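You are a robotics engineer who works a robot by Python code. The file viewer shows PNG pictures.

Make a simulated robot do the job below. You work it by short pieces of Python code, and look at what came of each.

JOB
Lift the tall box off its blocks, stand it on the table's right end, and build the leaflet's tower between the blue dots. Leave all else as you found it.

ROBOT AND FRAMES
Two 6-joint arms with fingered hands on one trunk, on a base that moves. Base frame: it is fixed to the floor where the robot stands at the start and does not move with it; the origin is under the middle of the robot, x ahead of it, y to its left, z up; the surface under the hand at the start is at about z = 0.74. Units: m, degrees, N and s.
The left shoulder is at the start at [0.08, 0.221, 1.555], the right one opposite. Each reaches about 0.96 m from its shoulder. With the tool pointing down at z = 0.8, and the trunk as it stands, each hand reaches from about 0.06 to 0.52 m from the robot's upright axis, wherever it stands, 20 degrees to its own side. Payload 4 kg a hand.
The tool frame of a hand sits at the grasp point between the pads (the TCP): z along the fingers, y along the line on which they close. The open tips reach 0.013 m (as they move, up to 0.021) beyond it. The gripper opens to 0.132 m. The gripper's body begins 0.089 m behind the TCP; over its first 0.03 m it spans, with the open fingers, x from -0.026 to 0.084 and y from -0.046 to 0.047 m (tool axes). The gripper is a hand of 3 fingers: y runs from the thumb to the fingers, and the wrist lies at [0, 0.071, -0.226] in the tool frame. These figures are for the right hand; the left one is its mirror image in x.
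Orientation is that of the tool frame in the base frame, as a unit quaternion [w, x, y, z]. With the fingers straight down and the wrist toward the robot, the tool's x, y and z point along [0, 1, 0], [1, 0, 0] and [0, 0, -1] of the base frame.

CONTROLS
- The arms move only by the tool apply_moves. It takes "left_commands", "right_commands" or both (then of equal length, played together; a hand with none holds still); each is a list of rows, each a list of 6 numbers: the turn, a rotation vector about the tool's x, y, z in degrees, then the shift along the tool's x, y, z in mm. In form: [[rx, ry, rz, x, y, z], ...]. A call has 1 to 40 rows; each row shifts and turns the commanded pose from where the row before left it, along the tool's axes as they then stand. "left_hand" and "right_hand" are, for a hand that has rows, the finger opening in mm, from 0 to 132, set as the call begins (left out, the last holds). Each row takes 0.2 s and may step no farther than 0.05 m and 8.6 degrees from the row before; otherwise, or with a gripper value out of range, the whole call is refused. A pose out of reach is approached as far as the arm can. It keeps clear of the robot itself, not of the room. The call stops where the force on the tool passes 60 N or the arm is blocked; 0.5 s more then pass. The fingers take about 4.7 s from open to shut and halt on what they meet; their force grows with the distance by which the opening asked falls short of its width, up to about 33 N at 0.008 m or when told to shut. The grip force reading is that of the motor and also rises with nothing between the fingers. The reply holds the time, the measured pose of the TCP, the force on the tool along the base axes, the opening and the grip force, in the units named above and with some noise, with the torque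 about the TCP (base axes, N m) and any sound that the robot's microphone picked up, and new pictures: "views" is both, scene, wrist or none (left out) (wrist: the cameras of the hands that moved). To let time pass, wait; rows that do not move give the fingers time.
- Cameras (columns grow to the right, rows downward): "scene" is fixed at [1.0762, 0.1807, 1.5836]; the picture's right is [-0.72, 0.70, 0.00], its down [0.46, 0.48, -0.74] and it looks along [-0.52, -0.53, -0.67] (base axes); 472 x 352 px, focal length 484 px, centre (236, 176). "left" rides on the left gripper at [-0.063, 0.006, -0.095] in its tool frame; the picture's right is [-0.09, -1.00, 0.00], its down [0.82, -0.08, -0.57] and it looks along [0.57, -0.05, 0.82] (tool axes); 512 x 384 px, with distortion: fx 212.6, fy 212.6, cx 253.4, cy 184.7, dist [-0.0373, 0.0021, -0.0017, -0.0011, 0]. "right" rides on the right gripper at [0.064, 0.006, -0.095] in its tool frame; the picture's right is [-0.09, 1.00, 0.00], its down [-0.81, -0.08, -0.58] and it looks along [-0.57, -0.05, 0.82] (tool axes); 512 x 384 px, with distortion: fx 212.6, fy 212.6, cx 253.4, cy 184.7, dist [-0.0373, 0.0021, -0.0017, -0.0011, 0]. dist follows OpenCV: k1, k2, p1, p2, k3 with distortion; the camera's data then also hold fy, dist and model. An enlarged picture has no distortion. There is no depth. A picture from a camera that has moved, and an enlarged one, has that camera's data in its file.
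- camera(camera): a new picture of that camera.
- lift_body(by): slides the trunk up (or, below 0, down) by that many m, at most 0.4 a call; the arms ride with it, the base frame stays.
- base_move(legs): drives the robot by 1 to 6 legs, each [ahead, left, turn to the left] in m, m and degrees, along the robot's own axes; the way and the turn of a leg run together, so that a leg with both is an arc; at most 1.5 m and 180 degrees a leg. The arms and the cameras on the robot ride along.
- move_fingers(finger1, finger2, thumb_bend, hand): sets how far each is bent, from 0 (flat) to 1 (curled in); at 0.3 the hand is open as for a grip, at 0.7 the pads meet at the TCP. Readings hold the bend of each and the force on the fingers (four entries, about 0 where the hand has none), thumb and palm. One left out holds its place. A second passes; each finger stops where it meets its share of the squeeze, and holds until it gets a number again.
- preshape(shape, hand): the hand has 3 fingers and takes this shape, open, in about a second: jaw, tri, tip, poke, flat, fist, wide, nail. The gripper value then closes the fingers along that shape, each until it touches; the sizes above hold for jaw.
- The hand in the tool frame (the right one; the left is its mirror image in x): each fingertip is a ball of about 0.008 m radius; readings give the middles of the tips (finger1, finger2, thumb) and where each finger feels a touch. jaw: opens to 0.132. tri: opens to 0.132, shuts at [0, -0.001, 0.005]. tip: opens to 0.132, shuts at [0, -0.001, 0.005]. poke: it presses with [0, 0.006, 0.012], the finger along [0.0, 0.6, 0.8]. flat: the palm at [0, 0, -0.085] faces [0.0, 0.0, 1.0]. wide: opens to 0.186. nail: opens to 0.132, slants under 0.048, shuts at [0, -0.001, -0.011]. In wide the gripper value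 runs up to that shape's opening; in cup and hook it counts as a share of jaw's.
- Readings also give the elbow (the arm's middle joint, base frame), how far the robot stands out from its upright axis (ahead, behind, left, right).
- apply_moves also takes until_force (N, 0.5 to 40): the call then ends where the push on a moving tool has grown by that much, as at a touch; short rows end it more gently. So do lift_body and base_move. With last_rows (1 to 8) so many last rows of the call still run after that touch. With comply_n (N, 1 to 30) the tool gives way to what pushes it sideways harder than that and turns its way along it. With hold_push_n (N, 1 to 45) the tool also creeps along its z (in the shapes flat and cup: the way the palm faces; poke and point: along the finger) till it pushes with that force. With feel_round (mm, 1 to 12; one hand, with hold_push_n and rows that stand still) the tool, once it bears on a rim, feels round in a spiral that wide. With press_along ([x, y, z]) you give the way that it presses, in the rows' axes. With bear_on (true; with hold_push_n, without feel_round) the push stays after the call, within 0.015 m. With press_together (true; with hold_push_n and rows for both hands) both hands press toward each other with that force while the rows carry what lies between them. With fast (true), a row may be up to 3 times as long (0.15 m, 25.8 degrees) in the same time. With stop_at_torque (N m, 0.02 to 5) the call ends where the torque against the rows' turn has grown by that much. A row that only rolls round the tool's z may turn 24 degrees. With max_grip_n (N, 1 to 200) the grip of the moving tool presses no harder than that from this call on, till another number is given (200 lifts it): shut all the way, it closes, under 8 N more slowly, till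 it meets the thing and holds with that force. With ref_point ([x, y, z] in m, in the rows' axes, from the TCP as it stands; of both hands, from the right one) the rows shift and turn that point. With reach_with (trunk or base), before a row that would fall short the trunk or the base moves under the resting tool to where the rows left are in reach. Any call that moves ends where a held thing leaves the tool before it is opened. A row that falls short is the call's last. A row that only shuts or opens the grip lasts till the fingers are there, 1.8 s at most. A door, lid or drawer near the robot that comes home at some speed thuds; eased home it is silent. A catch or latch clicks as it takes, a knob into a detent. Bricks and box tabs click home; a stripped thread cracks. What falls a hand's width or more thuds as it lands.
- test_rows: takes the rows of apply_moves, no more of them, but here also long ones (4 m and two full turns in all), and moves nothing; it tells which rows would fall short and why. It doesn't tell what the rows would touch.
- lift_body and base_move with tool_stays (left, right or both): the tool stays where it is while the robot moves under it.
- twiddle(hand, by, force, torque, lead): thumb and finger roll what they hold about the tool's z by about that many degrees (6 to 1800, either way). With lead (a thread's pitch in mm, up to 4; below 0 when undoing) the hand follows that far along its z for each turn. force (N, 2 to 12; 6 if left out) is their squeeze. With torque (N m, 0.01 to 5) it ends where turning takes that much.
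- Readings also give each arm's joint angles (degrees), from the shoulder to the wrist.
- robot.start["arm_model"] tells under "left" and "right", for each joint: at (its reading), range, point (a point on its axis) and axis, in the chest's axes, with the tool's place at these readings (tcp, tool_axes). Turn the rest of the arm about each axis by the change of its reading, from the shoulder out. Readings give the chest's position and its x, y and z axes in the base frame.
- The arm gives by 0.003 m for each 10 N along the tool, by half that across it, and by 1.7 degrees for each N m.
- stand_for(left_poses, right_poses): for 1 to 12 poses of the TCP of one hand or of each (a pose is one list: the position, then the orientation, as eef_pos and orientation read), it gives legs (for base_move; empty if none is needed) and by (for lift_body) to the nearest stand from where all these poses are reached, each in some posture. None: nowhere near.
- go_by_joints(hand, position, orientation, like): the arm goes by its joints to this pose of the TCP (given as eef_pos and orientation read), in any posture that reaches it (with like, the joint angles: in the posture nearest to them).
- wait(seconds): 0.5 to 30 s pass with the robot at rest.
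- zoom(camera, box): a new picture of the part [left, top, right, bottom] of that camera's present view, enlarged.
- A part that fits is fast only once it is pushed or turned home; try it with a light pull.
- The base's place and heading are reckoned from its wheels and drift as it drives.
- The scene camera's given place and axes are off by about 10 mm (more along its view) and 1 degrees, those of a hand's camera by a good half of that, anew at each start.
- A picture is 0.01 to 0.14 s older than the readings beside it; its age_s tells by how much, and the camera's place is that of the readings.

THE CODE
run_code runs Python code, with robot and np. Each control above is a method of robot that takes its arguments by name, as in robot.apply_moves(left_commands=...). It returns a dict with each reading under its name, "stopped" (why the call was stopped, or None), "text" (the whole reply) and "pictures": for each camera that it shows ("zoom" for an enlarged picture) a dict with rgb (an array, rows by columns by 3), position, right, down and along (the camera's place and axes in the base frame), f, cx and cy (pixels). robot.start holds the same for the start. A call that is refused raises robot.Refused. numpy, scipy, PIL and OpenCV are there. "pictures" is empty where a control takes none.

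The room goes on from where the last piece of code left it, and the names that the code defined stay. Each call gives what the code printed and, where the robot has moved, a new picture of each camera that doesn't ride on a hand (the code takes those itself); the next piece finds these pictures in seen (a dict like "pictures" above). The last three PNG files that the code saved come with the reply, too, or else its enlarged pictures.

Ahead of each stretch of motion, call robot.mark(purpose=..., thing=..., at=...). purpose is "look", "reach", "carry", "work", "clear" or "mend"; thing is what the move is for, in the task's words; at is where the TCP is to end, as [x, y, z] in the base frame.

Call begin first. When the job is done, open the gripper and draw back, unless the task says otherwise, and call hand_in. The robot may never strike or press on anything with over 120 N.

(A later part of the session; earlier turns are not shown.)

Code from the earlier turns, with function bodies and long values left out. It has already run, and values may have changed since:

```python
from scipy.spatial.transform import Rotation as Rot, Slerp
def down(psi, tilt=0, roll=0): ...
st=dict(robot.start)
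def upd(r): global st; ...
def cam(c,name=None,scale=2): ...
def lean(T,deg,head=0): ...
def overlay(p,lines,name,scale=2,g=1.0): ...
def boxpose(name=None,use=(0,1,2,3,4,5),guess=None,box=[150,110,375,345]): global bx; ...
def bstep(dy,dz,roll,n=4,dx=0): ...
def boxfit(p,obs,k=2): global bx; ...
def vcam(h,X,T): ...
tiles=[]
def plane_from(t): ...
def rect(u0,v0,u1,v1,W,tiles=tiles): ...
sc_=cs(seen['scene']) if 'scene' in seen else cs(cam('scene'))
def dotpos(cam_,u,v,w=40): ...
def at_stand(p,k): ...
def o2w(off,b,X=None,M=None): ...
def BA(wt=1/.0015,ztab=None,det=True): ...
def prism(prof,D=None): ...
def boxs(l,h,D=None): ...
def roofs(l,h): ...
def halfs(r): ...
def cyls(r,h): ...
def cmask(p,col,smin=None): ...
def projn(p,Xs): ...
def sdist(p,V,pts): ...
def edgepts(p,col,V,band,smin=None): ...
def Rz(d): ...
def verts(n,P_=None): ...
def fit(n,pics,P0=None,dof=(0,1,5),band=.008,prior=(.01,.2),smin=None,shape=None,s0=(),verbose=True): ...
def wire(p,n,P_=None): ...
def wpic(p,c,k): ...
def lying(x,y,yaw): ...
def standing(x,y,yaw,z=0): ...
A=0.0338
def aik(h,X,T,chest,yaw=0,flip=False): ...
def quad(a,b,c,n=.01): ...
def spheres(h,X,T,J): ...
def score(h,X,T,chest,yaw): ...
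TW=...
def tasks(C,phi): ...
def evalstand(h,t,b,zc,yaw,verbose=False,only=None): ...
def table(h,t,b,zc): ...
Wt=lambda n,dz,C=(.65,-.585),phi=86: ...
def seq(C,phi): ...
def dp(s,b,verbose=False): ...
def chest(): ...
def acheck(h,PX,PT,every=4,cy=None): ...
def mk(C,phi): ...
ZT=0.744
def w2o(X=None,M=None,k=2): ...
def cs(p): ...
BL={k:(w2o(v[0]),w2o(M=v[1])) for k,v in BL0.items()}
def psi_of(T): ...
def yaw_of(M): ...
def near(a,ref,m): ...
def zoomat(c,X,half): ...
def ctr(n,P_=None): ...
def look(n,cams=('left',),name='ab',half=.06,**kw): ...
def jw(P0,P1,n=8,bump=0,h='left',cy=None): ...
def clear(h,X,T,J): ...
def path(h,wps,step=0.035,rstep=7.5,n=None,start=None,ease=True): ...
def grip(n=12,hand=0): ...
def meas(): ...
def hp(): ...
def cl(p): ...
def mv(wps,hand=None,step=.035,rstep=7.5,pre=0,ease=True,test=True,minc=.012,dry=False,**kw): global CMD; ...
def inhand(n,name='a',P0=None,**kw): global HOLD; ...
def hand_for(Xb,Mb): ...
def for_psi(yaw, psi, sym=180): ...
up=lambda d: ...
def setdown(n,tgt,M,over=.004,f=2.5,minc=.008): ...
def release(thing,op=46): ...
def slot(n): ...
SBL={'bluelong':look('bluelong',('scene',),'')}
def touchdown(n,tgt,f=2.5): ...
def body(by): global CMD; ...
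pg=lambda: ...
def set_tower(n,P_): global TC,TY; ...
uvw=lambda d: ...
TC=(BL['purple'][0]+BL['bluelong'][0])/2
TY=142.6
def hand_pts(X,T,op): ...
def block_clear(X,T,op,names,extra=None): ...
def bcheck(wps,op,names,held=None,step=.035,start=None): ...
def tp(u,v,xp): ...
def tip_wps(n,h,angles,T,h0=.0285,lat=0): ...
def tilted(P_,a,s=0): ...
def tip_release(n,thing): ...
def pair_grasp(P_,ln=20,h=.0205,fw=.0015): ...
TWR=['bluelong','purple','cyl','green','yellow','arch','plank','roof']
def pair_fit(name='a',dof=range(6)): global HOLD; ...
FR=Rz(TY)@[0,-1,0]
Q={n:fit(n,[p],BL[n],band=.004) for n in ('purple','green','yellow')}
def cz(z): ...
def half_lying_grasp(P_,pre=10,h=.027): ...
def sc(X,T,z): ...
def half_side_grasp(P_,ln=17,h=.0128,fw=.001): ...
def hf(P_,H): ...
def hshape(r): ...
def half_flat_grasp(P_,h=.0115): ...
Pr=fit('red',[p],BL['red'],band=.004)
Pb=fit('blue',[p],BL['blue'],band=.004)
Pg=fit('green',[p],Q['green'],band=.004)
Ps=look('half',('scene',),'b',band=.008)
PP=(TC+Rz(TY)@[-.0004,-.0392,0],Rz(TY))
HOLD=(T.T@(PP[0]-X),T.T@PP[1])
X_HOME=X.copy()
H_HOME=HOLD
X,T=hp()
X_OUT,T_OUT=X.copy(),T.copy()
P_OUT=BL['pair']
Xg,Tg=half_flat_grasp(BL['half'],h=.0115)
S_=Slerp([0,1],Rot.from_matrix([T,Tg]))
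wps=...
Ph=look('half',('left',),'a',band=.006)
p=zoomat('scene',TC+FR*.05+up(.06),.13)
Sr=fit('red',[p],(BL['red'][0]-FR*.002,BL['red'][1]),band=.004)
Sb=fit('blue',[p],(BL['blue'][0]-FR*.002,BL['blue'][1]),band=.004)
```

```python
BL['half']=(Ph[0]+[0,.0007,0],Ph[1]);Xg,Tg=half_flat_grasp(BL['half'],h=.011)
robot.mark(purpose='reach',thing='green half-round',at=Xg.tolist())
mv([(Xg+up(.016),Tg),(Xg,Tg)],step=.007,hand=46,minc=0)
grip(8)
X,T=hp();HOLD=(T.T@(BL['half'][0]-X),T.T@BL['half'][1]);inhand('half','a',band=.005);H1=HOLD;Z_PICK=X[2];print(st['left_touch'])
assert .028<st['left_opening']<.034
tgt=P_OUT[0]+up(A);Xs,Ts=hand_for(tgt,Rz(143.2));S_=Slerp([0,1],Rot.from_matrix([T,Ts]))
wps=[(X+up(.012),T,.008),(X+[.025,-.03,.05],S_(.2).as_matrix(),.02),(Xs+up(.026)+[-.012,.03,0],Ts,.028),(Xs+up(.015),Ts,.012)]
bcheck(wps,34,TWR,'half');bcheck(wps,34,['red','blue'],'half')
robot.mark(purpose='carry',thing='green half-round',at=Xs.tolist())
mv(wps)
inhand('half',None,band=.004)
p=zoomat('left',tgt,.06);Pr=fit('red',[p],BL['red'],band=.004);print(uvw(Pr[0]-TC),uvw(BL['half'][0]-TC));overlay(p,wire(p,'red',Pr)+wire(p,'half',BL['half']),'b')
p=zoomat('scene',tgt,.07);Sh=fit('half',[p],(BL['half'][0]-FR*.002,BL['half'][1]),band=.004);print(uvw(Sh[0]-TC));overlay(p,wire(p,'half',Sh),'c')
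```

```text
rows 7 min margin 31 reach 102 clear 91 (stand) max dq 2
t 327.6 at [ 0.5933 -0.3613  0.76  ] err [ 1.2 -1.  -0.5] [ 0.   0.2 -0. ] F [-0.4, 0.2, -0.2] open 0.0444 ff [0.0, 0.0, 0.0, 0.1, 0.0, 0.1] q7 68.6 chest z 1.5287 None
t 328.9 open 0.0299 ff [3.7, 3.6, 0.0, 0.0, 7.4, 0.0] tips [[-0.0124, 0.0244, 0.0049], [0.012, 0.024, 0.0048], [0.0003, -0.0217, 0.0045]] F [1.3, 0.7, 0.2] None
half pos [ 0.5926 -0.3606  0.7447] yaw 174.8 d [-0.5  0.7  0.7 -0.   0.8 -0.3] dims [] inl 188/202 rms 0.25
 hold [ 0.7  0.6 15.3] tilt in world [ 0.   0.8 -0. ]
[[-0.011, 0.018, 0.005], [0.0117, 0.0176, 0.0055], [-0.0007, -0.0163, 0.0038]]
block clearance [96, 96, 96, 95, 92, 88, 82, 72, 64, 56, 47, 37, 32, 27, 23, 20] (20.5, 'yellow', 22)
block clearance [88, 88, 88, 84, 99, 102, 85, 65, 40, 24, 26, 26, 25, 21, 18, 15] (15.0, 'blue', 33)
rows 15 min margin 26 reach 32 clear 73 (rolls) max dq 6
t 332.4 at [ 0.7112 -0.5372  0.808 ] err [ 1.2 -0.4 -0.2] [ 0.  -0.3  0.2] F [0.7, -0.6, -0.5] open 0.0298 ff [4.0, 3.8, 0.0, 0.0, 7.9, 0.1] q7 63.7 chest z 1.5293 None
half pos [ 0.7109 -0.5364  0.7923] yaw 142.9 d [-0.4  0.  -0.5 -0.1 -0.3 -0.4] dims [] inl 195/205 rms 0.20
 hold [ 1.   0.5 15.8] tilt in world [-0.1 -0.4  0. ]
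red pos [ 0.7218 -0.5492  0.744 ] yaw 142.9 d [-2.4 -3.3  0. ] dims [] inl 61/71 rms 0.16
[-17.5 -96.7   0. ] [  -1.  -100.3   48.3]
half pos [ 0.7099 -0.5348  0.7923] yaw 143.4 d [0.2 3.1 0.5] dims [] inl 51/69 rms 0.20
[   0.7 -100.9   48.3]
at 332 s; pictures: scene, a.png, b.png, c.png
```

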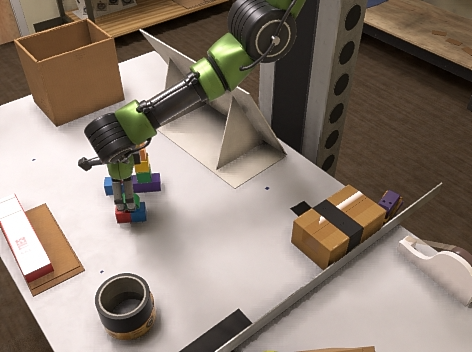

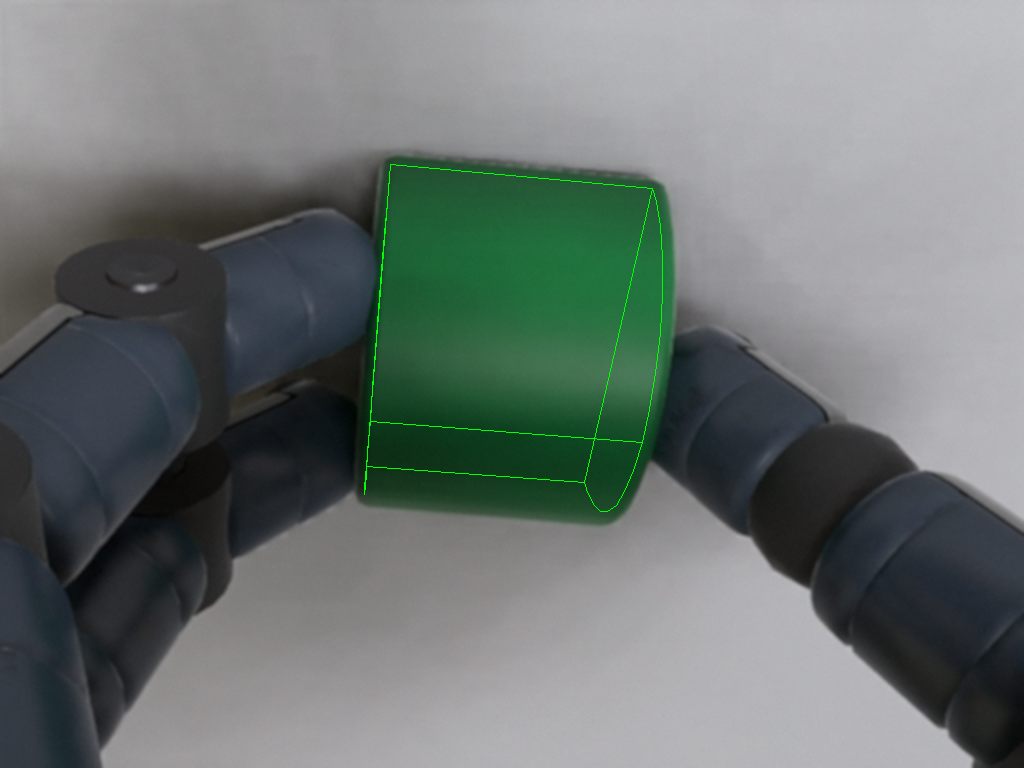

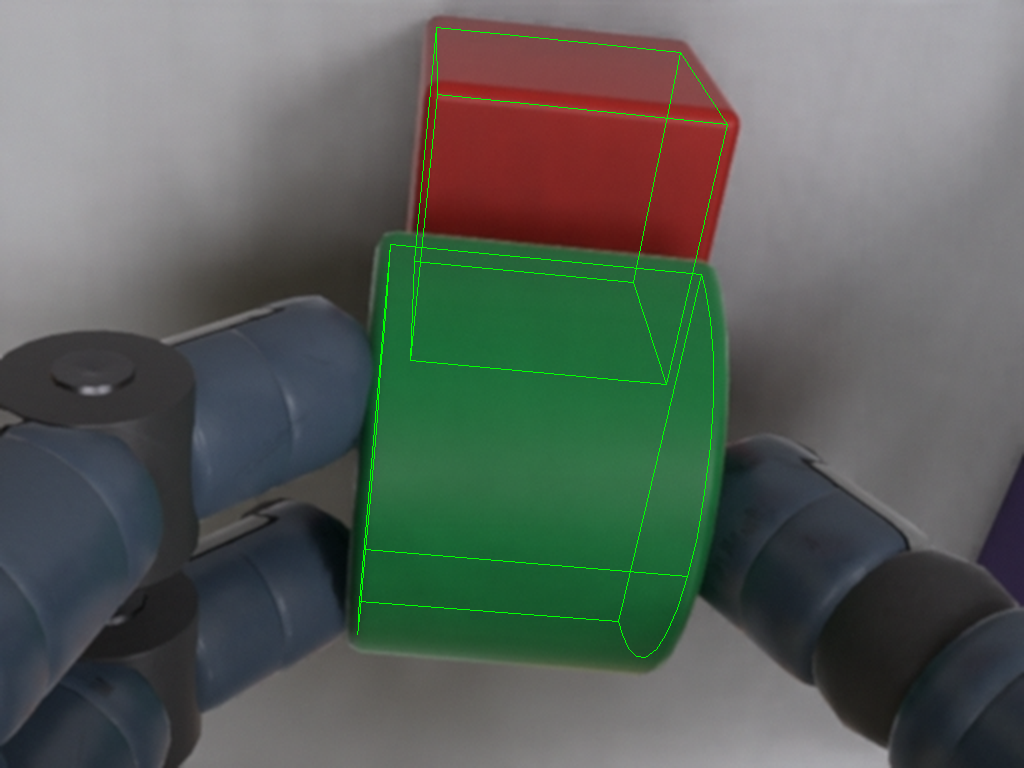

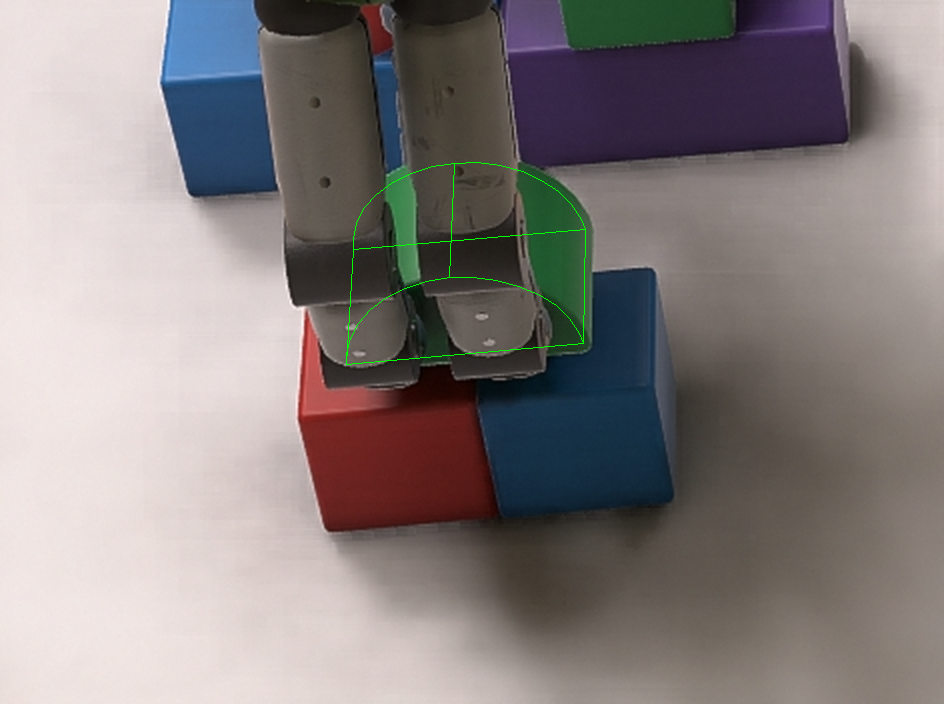

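```python
tgt=BL['half'][0]+Rz(TY)@[0,.0032,0];tgt[2]=ZT+A
robot.mark(purpose='carry',thing='green half-round',at=hand_for(tgt,Rz(143.0))[0].tolist())
setdown('half',tgt,Rz(143.0),f=2.5)
assert st['stopped']
release('green half-round',45)
p=zoomat('left',tgt,.06);Pr=fit('red',[p],Pr,band=.004);Ph=fit('half',[p],BL['half'],band=.004);print(uvw(Pr[0]-TC),uvw(Ph[0]-TC));overlay(p,wire(p,'red',Pr)+wire(p,'half',Ph),'a')
p=zoomat('scene',tgt,.07);overlay(p,[],'b')
BL['half']=Ph;BL['red']=Pr;BL['blue']=(Pr[0]+Pr[1]@[A,0,0],Pr[1])
X,T=hp();S_=Slerp([0,1],Rot.from_matrix([T,T_OUT]))
wps=[(X+up(.014)+FR*.001,T,.008),(X+up(.030)+FR*.006,S_(.12).as_matrix(),.01),(X+up(.026)+FR*.012,S_(.7).as_matrix(),.01),(X_OUT+up(.030)+FR*.006,T_OUT,.01)]
mv(wps,dry=True)
for op in (45,60,82):
    bcheck(wps,op,TWR);bcheck(wps,op,['half','red','blue'])
```

```text
rows 4 min margin 32 reach 25 clear 93 (rolls) max dq 2
t 333.5 at [ 0.7094 -0.5398  0.7976] err [-0.4  0.1  0.1] [0.  0.2 0.1] F [0.0, -0.2, -1.0] open 0.0298 ff [3.8, 3.9, 0.0, 0.1, 7.7, 0.0] q7 62.2 chest z 1.5293 None
t 335.1 at [ 0.7094 -0.5398  0.7934] err [ 0.5 -0.3  4.8] [0.1 0.1 0.1] F [0.3, -0.1, 0.2] open 0.0299 ff [4.2, 4.2, 0.0, 0.1, 8.5, 0.1] q7 61.5 chest z 1.5293 stopped in row 5 (left hand): the force on the tool changed by as much as was asked; the commanded pose now lies on the row's line, as far along as the tool got
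block z err mm -0.2
t 336.2 open 0.0441 [0.1, 0.0, 0.0, 0.0, 0.0, 0.0] None
red pos [ 0.7227 -0.5499  0.744 ] yaw 143.8 d [ 0.8 -0.8  0.8] dims [] inl 90/99 rms 0.26
half pos [ 0.7087 -0.5393  0.7778] yaw 143.6 d [-0.2 -0.3  0.6] dims [] inl 217/220 rms 0.27
[-18.6 -96.6   0. ] [ -1.1 -96.7  33.8]
0 [ 0.709 -0.54   0.793] [-20.  24.  40.  39. -80.  61.] mg 35 rs 22 c 95 rolls
3 [ 0.71  -0.539  0.809] [-20.  22.  47.  39. -83.  65.] mg 32 rs 33 c 95 rolls
6 [ 0.714 -0.534  0.823] [-18.  20.  52.  44. -79.  81.] mg 36 rs 44 c 89 rolls
9 [ 0.716 -0.532  0.822] [-16.  18.  54.  48. -70.  97.] mg 45 rs 49 c 90 rolls
12 [ 0.717 -0.53   0.82 ] [-15.  15.  57.  49. -60. 114.] mg 55 rs 55 c 87 rolls
15 [ 0.716 -0.529  0.805] [-15.  13.  57.  46. -48. 132.] mg 40 rs 55 c 52 rolls
17 [ 0.716 -0.529  0.796] [-15.  12.  56.  45. -43. 139.] mg 33 rs 53 c 41 rolls
rows 17 min margin 32 reach 22 clear 41 (rolls) max dq 6
block clearance [16, 16, 16, 17, 21, 26, 30, 35, 40, 46, 52, 59, 66, 70, 73, 74, 72, 70] (15.9, 'yellow', 22)
block clearance [4, 5, 4, 3, 5, 11, 12, 13, 14, 15, 14, 13, 11, 8, 5, 2, 1, 1] (0.8, 'half', 0)
block clearance [13, 13, 14, 15, 18, 23, 28, 32, 38, 44, 51, 58, 63, 67, 72, 75, 72, 70] (13.4, 'yellow', 22)
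block clearance [12, 12, 11, 11, 8, 11, 13, 14, 16, 18, 19, 17, 14, 11, 10, 8, 4, 2] (1.6, 'blue', 0)
block clearance [10, 10, 10, 11, 15, 20, 24, 31, 37, 43, 47, 52, 58, 63, 69, 74, 72, 70] (9.8, 'yellow', 22)
block clearance [23, 23, 22, 22, 19, 16, 15, 17, 20, 22, 24, 24, 20, 18, 16, 9, 7, 6] (5.6, 'red', 18)
at 336 s; pictures: scene, a.png, b.png
```

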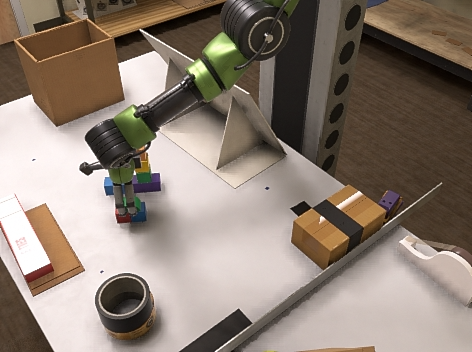

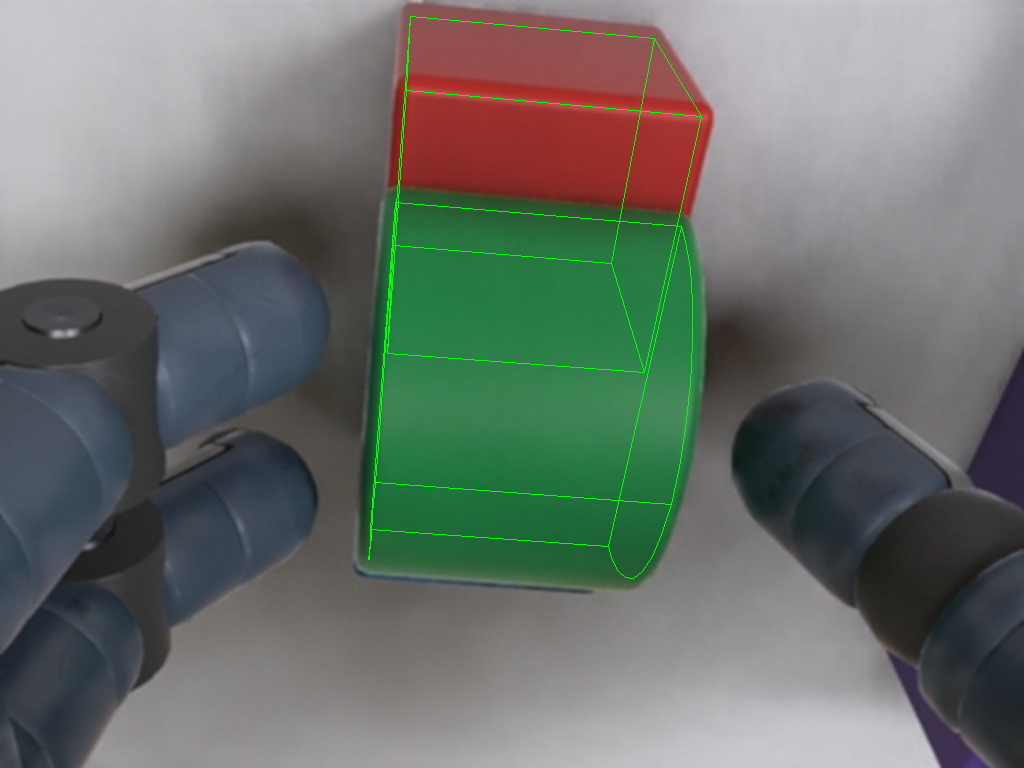

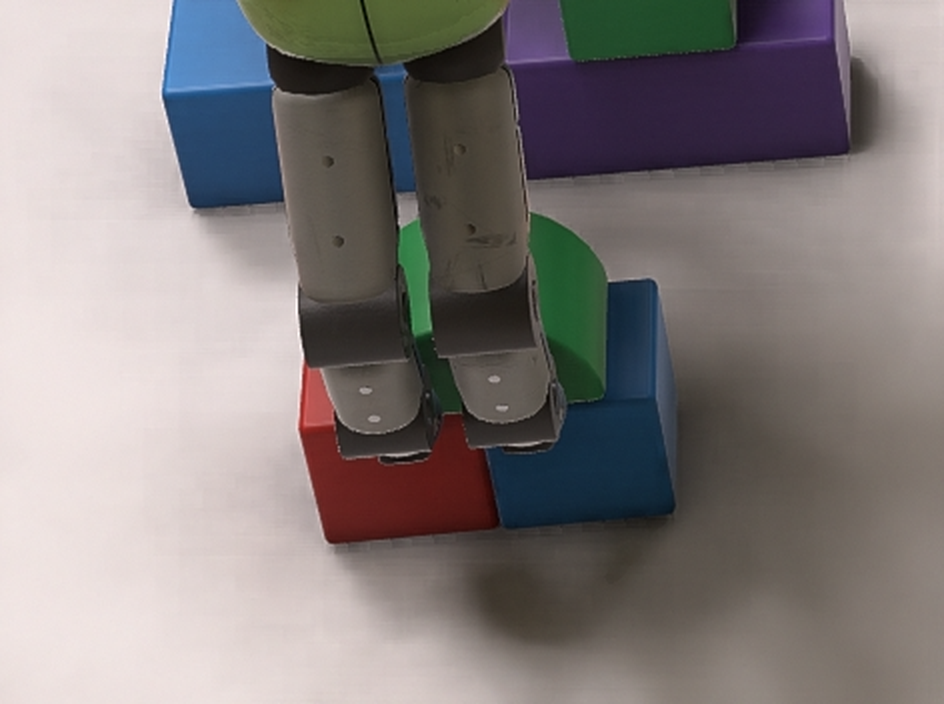

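```python
wps=[(X+up(.014)+FR*.002,T,.008),(X+up(.030)+FR*.008,S_(.12).as_matrix(),.01),(X+up(.026)+FR*.012,S_(.7).as_matrix(),.01),(X_OUT+up(.036)+FR*.004,T_OUT,.01)]
robot.mark(purpose='reach',thing='red cube and blue cube',at=X_OUT.tolist())
mv(wps,hand=83)
BL['red']=(P_OUT[0]+P_OUT[1]@[-A/2,0,0],P_OUT[1]);BL['blue']=(P_OUT[0]+P_OUT[1]@[A/2,0,0],P_OUT[1]);BL['half']=(P_OUT[0]+up(A),P_OUT[1])
p=zoomat('left',P_OUT[0]+up(.025),.06);Pr=fit('red',[p],BL['red'],band=.004);Pb=fit('blue',[p],BL['blue'],band=.004);Ph=fit('half',[p],BL['half'],band=.004)
print(uvw(Pr[0]-TC),uvw(Pb[0]-TC),uvw(Ph[0]-TC),uvw(P_OUT[0]-TC));overlay(p,wire(p,'red',Pr)+wire(p,'blue',Pb)+wire(p,'half',Ph),'a')
```

```text
rows 17 min margin 32 reach 22 clear 46 (rolls) max dq 7
t 340.3 at [ 0.7144 -0.5307  0.8022] err [ 0.5 -1.1 -0.6] [ 0.   0.1 -0.1] F [-0.4, 0.8, 0.3] open 0.0841 ff [0.0, 0.1, 0.0, 0.0, 0.0, 0.0] q7 140.2 chest z 1.5293 None
red pos [ 0.7238 -0.5469  0.744 ] yaw 143.1 d [-0.3 -0.5  0.1] dims [] inl 114/147 rms 0.20
blue pos [ 0.6973 -0.5266  0.744 ] yaw 143.5 d [ 0.2 -0.6  0.5] dims [] inl 144/156 rms 0.20
half pos [ 0.7103 -0.5358  0.7778] yaw 143.3 d [-0.3  0.4  0.3] dims [] inl 209/215 rms 0.16
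[-17.7 -99.7   0. ] [ 15.7 -99.8   0. ] [  -0.2 -100.4   33.8] [  -0.7 -100.2    0. ]
at 340 s; pictures: scene, a.png
```

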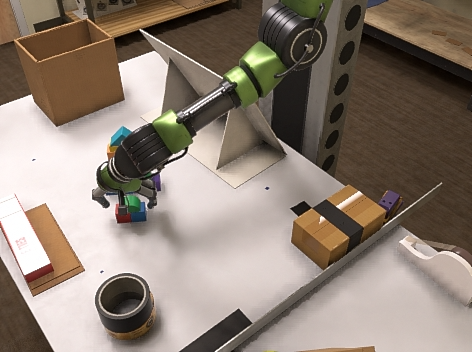

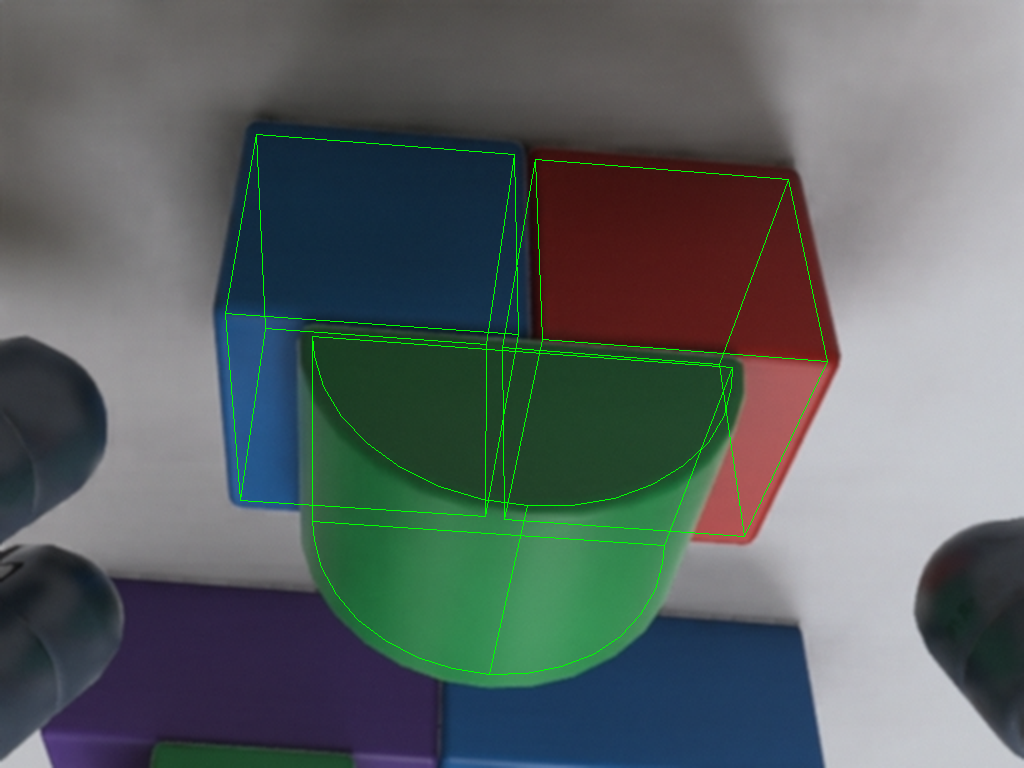

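```python
Xg=X_OUT+Rz(TY)@[-.0002,.0008,0]
mv([(Xg+up(.02),T_OUT),(Xg,T_OUT)],step=.011,hand=78)
grip(8)
X,T=hp();HOLD=(T.T@(P_OUT[0]-X),T.T@P_OUT[1]);pair_fit(None,dof=(0,1,5));assert st['left_opening']>.061
P_HOME=X_HOME+T_OUT@H_HOME[0];Xe=np.r_[(P_HOME-T@HOLD[0])[:2],X[2]];print(uvw(P_HOME-TC),uvw(Xe-X_HOME))
robot.mark(purpose='carry',thing='red cube and blue cube with the green half-round',at=Xe.tolist())
mv([(Xe+FR*.004,T)],step=.008)
X,T=hp();P0=(X+T@HOLD[0],T@HOLD[1])
p=zoomat('scene',TC+FR*.03+up(.02),.08)
Sp=fit('purple',[p],SBL['purple'],band=.004,prior=(.003,.003))
Sb=fit('blue',[p],(P0[0]+P0[1]@[A/2,.003,0],P0[1]),band=.004,prior=(.004,.01));Sr=fit('red',[p],(P0[0]+P0[1]@[-A/2,.003,0],P0[1]),band=.004,prior=(.004,.01))
print(uvw(Sp[0]-TC),uvw(Sb[0]-TC),uvw(Sr[0]-TC))
overlay(p,wire(p,'purple',Sp)+wire(p,'blue',Sb)+wire(p,'red',Sr),'a')
p=zoomat('left',TC+FR*.03+up(.034),.06);overlay(p,[],'b')
```

```text
rows 6 min margin 32 reach 30 clear 40 (rolls) max dq 3
t 341.8 at [ 0.7117 -0.5346  0.7662] err [-0.8 -0.3 -0.2] [-0.   0.2 -0.1] F [0.4, -0.3, -0.2] open 0.0787 ff [0.1, 0.1, 0.0, 0.0, 0.0, 0.1] q7 130.9 chest z 1.5293 None
t 347.0 open 0.0632 ff [4.0, 4.2, 0.0, 0.0, 8.2, 0.0] tips [[-0.0125, 0.0397, 0.004], [0.0118, 0.0399, 0.0056], [-0.0002, -0.0416, 0.0043]] F [0.1, 0.9, -0.5] None
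red pos [ 0.7246 -0.5461  0.744 ] yaw 143.0 d [0.5 0.3 0. ] dims [] inl 95/154 rms 0.24
blue pos [ 0.6977 -0.5268  0.744 ] yaw 143.3 d [ 0.6 -0.8  0.3] dims [] inl 153/194 rms 0.24
 hold [-5.9 -0.7 21.5] tilt [ 0.  0. -0.] moved 0.6
[ -0.6 -40.1   0. ] [0.5 1.  0. ]
rows 10 min margin 31 reach 30 clear 40 (rolls) max dq 1
t 349.8 at [ 0.677  -0.5789  0.7662] err [-1.2 -0.1  0.3] [ 0.   0.1 -0.1] F [0.5, 0.9, -0.6] open 0.0632 ff [4.1, 4.3, 0.0, 0.0, 8.3, 0.1] q7 140.5 chest z 1.5293 None
purple pos [ 0.6216 -0.5942  0.744 ] yaw 142.5 d [-0.1  0.6  0. ] dims [] inl 38/63 rms 0.21
blue pos [ 0.6599 -0.572   0.744 ] yaw 143.2 d [-1.2  0.9  0. ] dims [] inl 41/66 rms 0.27
red pos [ 0.6863 -0.5924  0.744 ] yaw 143.2 d [-1.9  0.8  0. ] dims [] inl 55/81 rms 0.22
[34.7 -0.1  0. ] [ 17.8 -41.    0. ] [-15.6 -40.8   0. ]
at 351 s; pictures: scene, a.png, b.png
```

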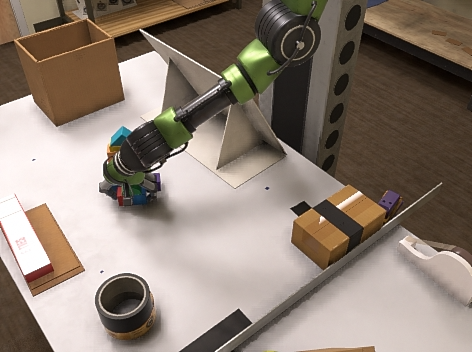

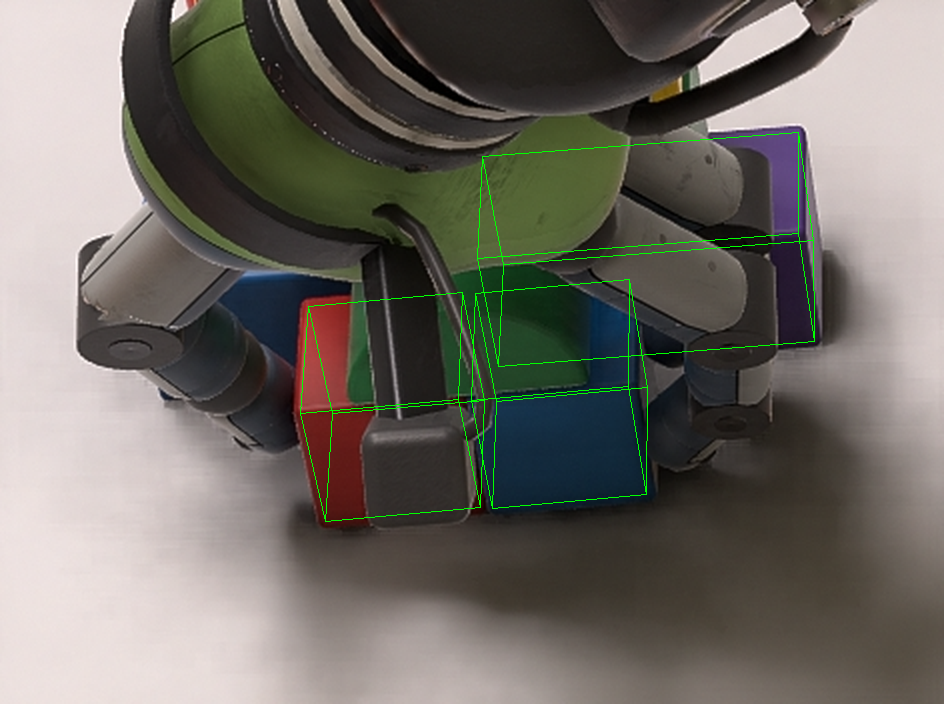

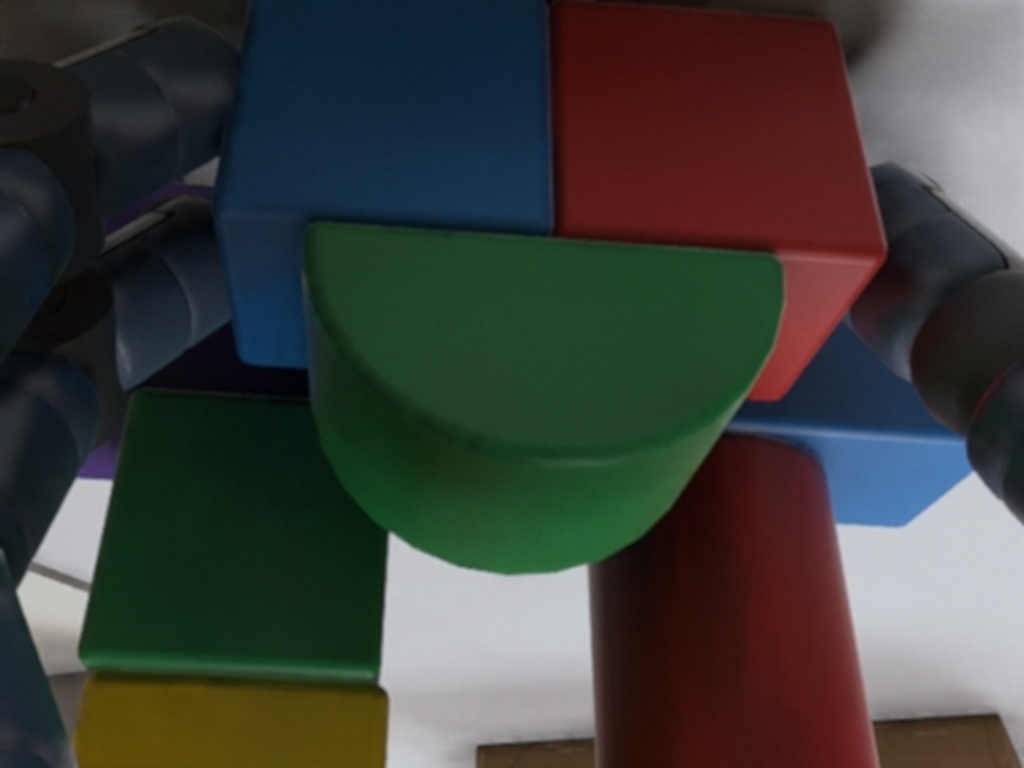

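```python
X,T=hp();Xe=X+Rz(TY)@[-.0002,.004,0]
robot.mark(purpose='carry',thing='red cube and blue cube with the green half-round',at=Xe.tolist())
mv([(Xe,T)],step=.0015,ease=False)
release('red cube and blue cube',80)
X,T=hp();P0=(X+T@HOLD[0],T@HOLD[1]);BL['red']=(P0[0]+P0[1]@[-A/2,0,0],P0[1]);BL['blue']=(P0[0]+P0[1]@[A/2,0,0],P0[1]);BL['half']=(P0[0]+up(A),P0[1])
Xp=np.array([.66,-.29,.90]);Tp=lean(down(150),10,250)
wps=[(X+FR*.008+up(.003),T,.008),(X+FR*.035+up(.018),T,.015),(X+FR*.085+up(.065)+[-.008,.012,0],lean(down(143),14,235),.03),(Xp,Tp)]
bcheck(wps,78,TWR+['red','blue']);bcheck(wps,78,['half'])
robot.mark(purpose='clear',thing='tower',at=Xp.tolist())
mv(wps)
p=zoomat('scene',TC+FR*.015+up(.09),.14);overlay(p,[],'a')
p=zoomat('left',TC+FR*.015+up(.09),.15);overlay(p,[],'b')
overlay(cam('left'),[],'c')
```

```text
rows 3 min margin 31 reach 41 clear 51 (stand) max dq 0
t 352.2 at [ 0.6747 -0.5822  0.7662] err [-0.1  0.4 -0.4] [-0.1  0.2 -0.1] F [0.2, -0.1, 0.0] open 0.0632 ff [4.0, 4.3, 0.0, 0.0, 8.3, 0.0] q7 141.0 chest z 1.5293 None
t 353.6 open 0.0788 [0.0, 0.0, 0.0, 0.0, 0.0, 0.0] None
block clearance [4, 4, 4, 4, 5, 16, 37, 57, 78, 99, 119, 137, 153, 168, 181, 191] (3.5, 'red', 18)
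block clearance [11, 11, 12, 13, 14, 21, 37, 57, 78, 99, 123, 148, 174, 190, 201, 206] (11.0, 'half', 18)
rows 15 min margin 26 reach 41 clear 51 (stand) max dq 6
t 357.3 at [ 0.6604 -0.2897  0.9001] err [0.8 0.6 0.1] [-0.1  0.1 -0.1] F [0.5, 0.1, 0.2] open 0.0788 ff [0.0, 0.0, 0.0, 0.0, 0.0, 0.0] q7 129.6 chest z 1.5289 None
at 357 s; pictures: scene, a.png, b.png, c.png
```

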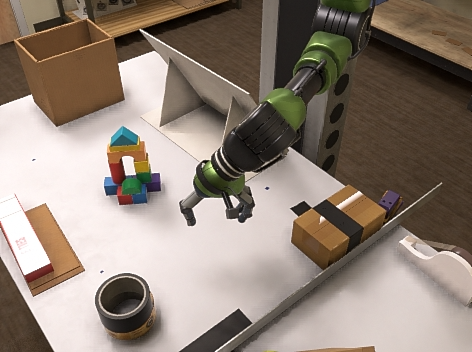

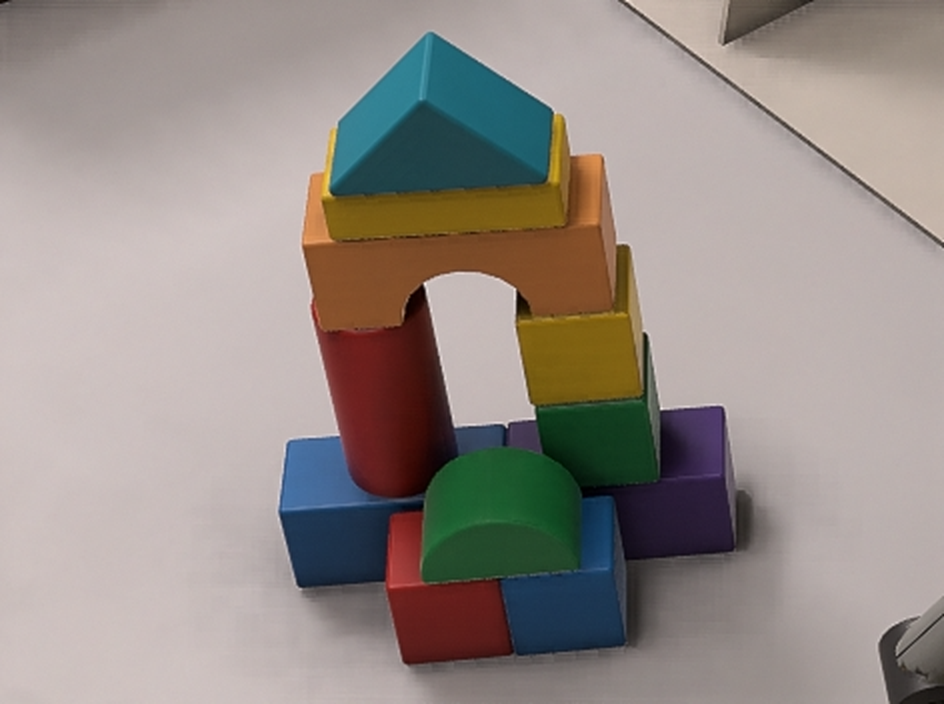

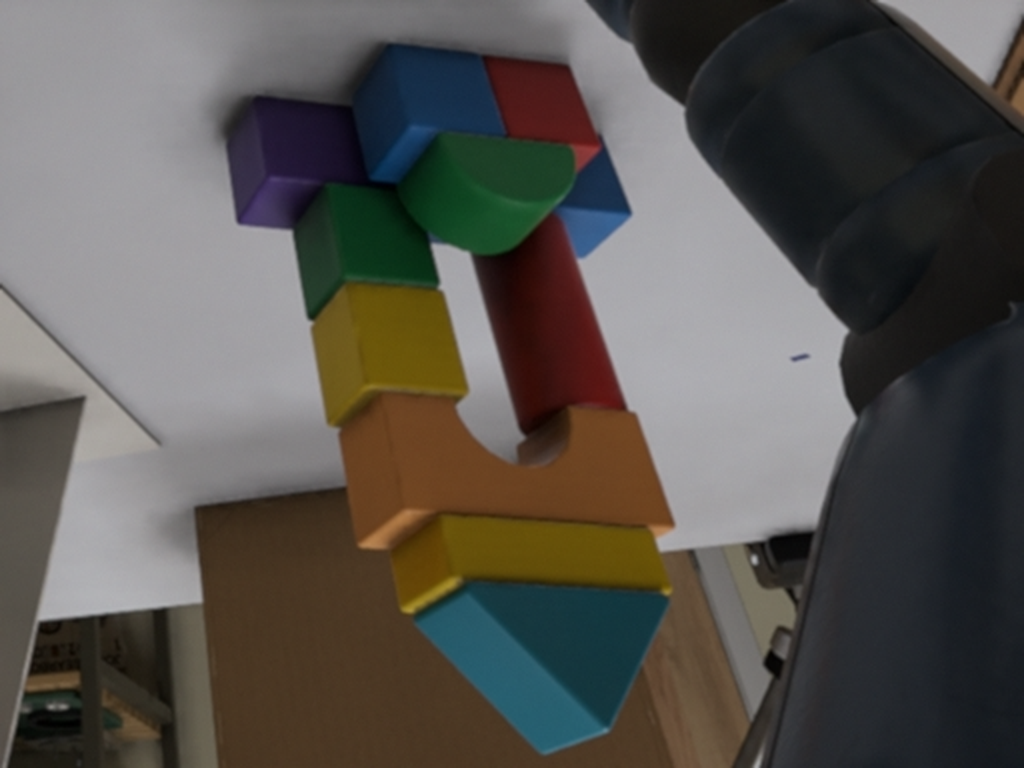

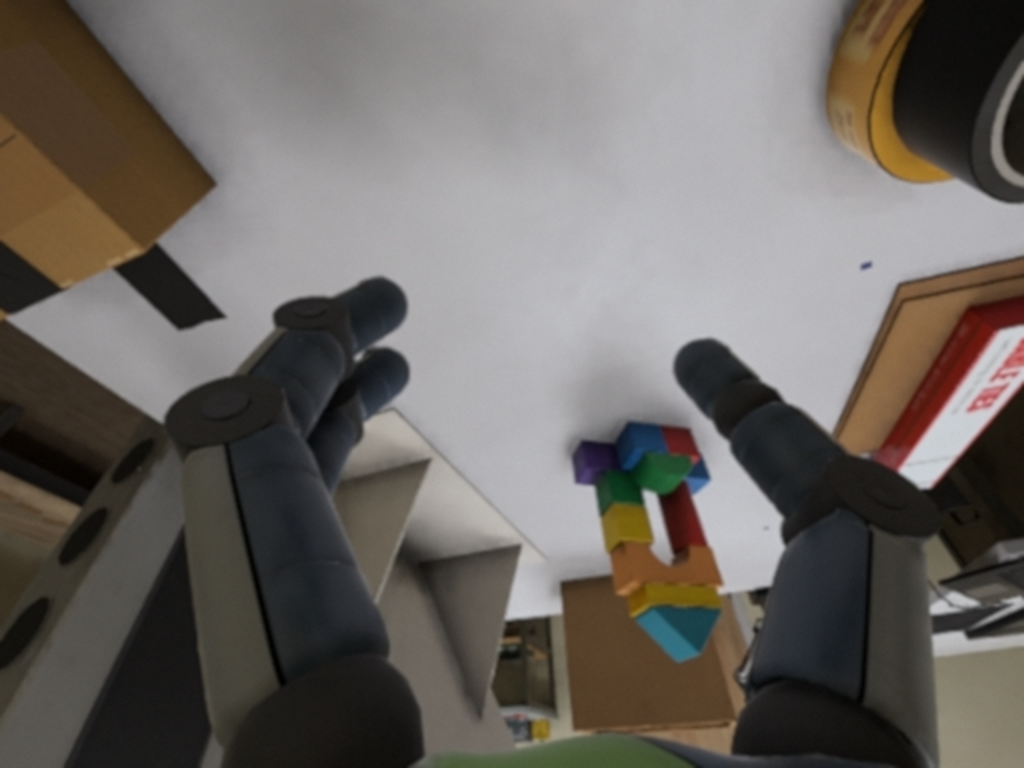

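```python
p=zoomat('scene',TC+FR*.015+up(.09),.14)
for n in TW:
    P0=SBL.get(n,(slot(n),Rz(TY)))
    try:
        P_=fit(n,[p],P0,band=.003,prior=(.002,.01),verbose=False);print(n,uvw(P_[0]-slot(n)),round((yaw_of(P_[1])-TY+45)%90-45,1))
    except Exception as e: print(n,e)
def ispic(v): return isinstance(v,dict) and 'rgb' in v
pics={k:v for k,v in globals().items() if ispic(v)}
for k,v in list(globals().items()):
    if isinstance(v,(list,tuple)) and len(v) and all(ispic(x) for x in v):
        for i,x in enumerate(v): pics['%s%d'%(k,i)]=x
print([(k,v['rgb'].shape[:2]) for k,v in pics.items()])
from PIL import Image,ImageDraw
ks=list(pics);W=5;im=Image.new('RGB',(W*256,((len(ks)+W-1)//W)*192))
for i,k in enumerate(ks):
    t=Image.fromarray(np.asarray(pics[k]['rgb'],np.uint8)).resize((256,192));ImageDraw.Draw(t).text((3,3),k,fill=(255,255,0));im.paste(t,((i%W)*256,(i//W)*192))
im.save('a.png')
```

```text
bluelong [ 1.9 -0.8  0. ] -0.5
purple [0.1 0.1 0. ] -0.1
cyl [2.  0.6 0. ] -0.0
green [ 0.5 -1.3  0. ] 0.6
yellow [-0.5  0.4  0. ] -0.0
arch [0.7 1.5 0. ] -0.6
plank [0.6 0.3 1. ] -0.9
roof [0.2 0.4 0. ] -0.0
red [ 2.  -0.5  0. ] 0.2
blue [ 0.6 -0.6  0. ] 0.1
half [ 1.7 -0.7  0. ] 0.0
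[('p', (352, 472)), ('S', (352, 472)), ('L', (384, 512)), ('R', (384, 512)), ('zb', (352, 472)), ('R1', (384, 512)), ('zt', (384, 512)), ('c1', (768, 1024)), ('c2', (768, 1024)), ('c3', (768, 1024)), ('R2', (384, 512)), ('Sb0', (352, 472)), ('R3', (384, 512)), ('Sb1', (352, 472)), ('R4', (384, 512)), ('Sb2', (352, 472)), ('zbc', (352, 472)), ('R5', (384, 512)), ('R6', (384, 512)), ('R7', (384, 512)), ('R8', (384, 512)), ('R9', (384, 512)), ('R10', (384, 512)), ('L10', (384, 512)), ('zs', (352, 472)), ('R11', (384, 512)), ('R12', (384, 512)), ('R13', (384, 512)), ('zl', (384, 512)), ('sc_', (352, 472)), ('lt1', (384, 512)), ('lt2', (384, 512)), ('l0', (384, 512)), ('sb', (352, 472)), ('lb', (384, 512)), ('ll', (384, 512)), ('sl', (352, 472)), ('la', (384, 512)), ('R14', (384, 512)), ('L20', (384, 512)), ('za', (384, 512)), ('zb2', (384, 512)), ('z_', (384, 512)), ('l20', (384, 512)), ('ps_', (352, 472)), ('zp', (352, 472)), ('p2', (352, 472)), ('tiles0', (384, 512)), ('tiles1', (384, 512)), ('tiles2', (384, 512)), ('tiles3', (384, 512)), ('tiles4', (384, 512)), ('tiles5', (384, 512)), ('tiles6', (384, 512)), ('tiles7', (384, 512)), ('tiles8', (384, 512)), ('tiles9', (384, 512)), ('tiles10', (384, 512)), ('tiles11', (384, 512)), ('tiles12', (384, 512)), ('tiles13', (384, 512)), ('tiles14', (384, 512))]
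at 357 s; pictures: none, as the robot has not moved
```

```python
im.save('sheet.png')
def I(p): return Image.fromarray(np.asarray(p['rgb'],np.uint8))
m=Image.new('RGB',(5*384,3*288))
for i,t in enumerate(tiles): m.paste(I(t).resize((384,288)),((i%5)*384,(i//5)*288))
m.save('tiles.png')
```

```text
at 357 s; pictures: tiles.png
```

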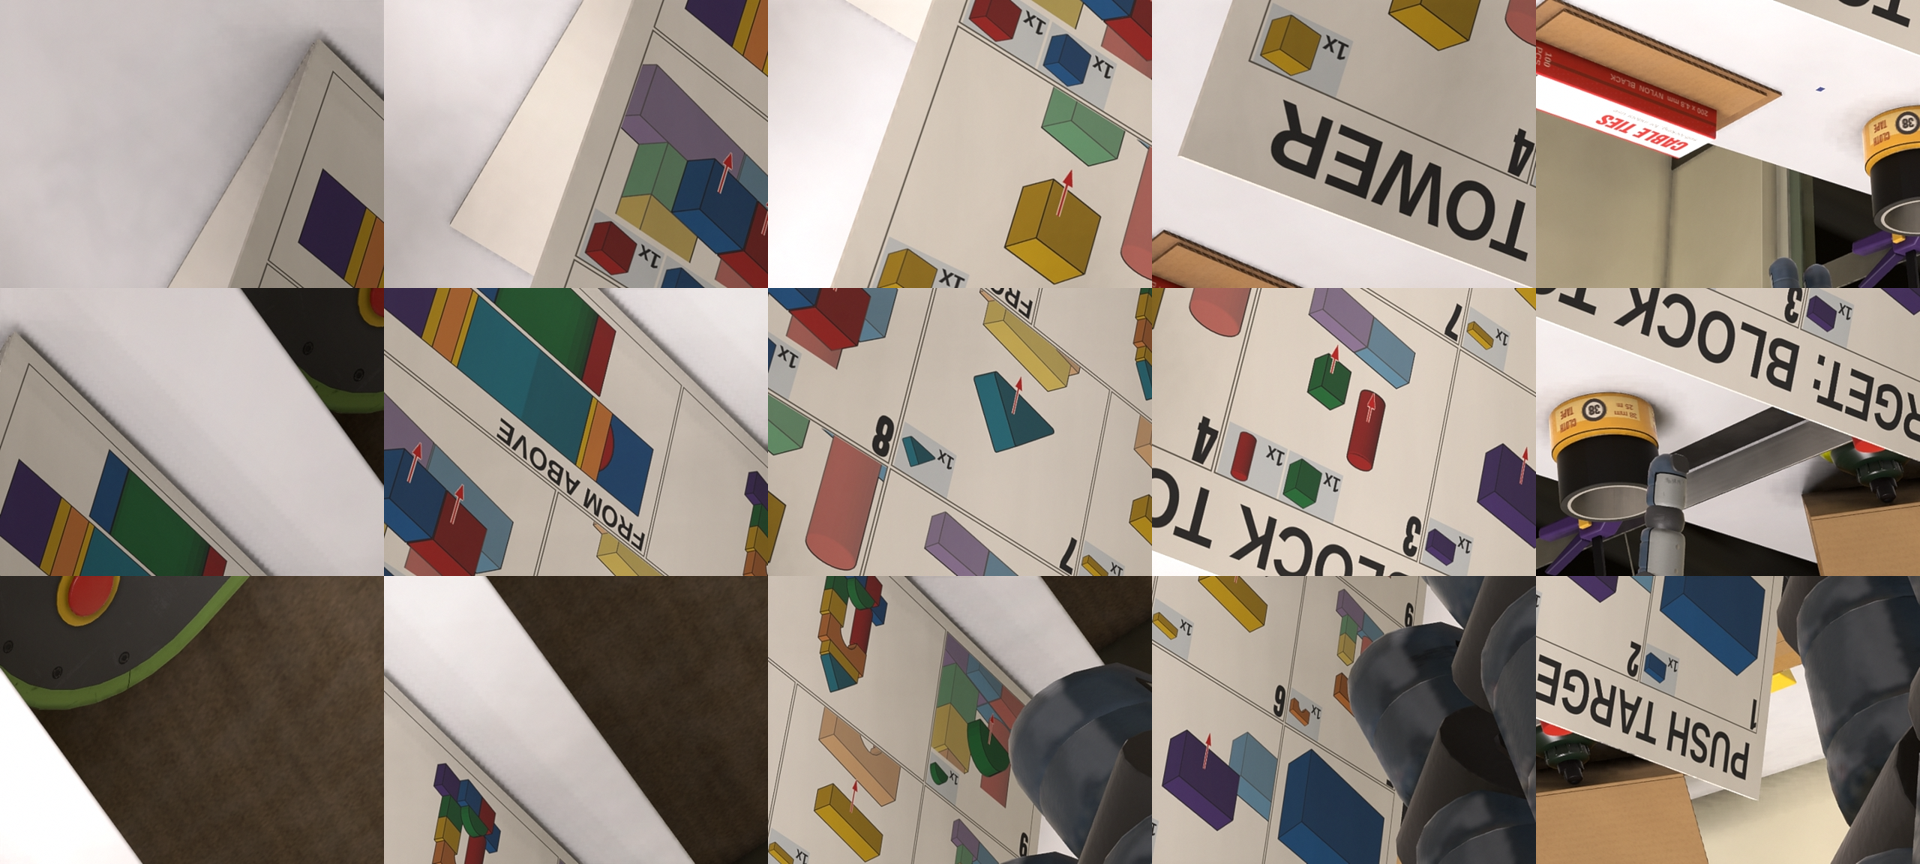

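```python
im.rotate(0).save('sheet2.png');
m=Image.new('RGB',(2*944,704));m.paste(I(sc_).resize((944,704),Image.LANCZOS),(0,0));m.paste(I(cam('scene')).resize((944,704),Image.LANCZOS),(944,0));m.save('cmp.png')
m=Image.new('RGB',(2*1024,768))
for i,k in enumerate((11,12)): m.paste(I(tiles[k]).resize((1024,768),Image.LANCZOS).rotate(180),(i*1024,0))
m.save('fin.png')
pb=zoomat('scene',np.array([.53,-1.05,.85]),.22);I(pb).resize((944,704),Image.LANCZOS).save('boxend.png')
```

```text
at 357 s; pictures: cmp.png, boxend.png
```

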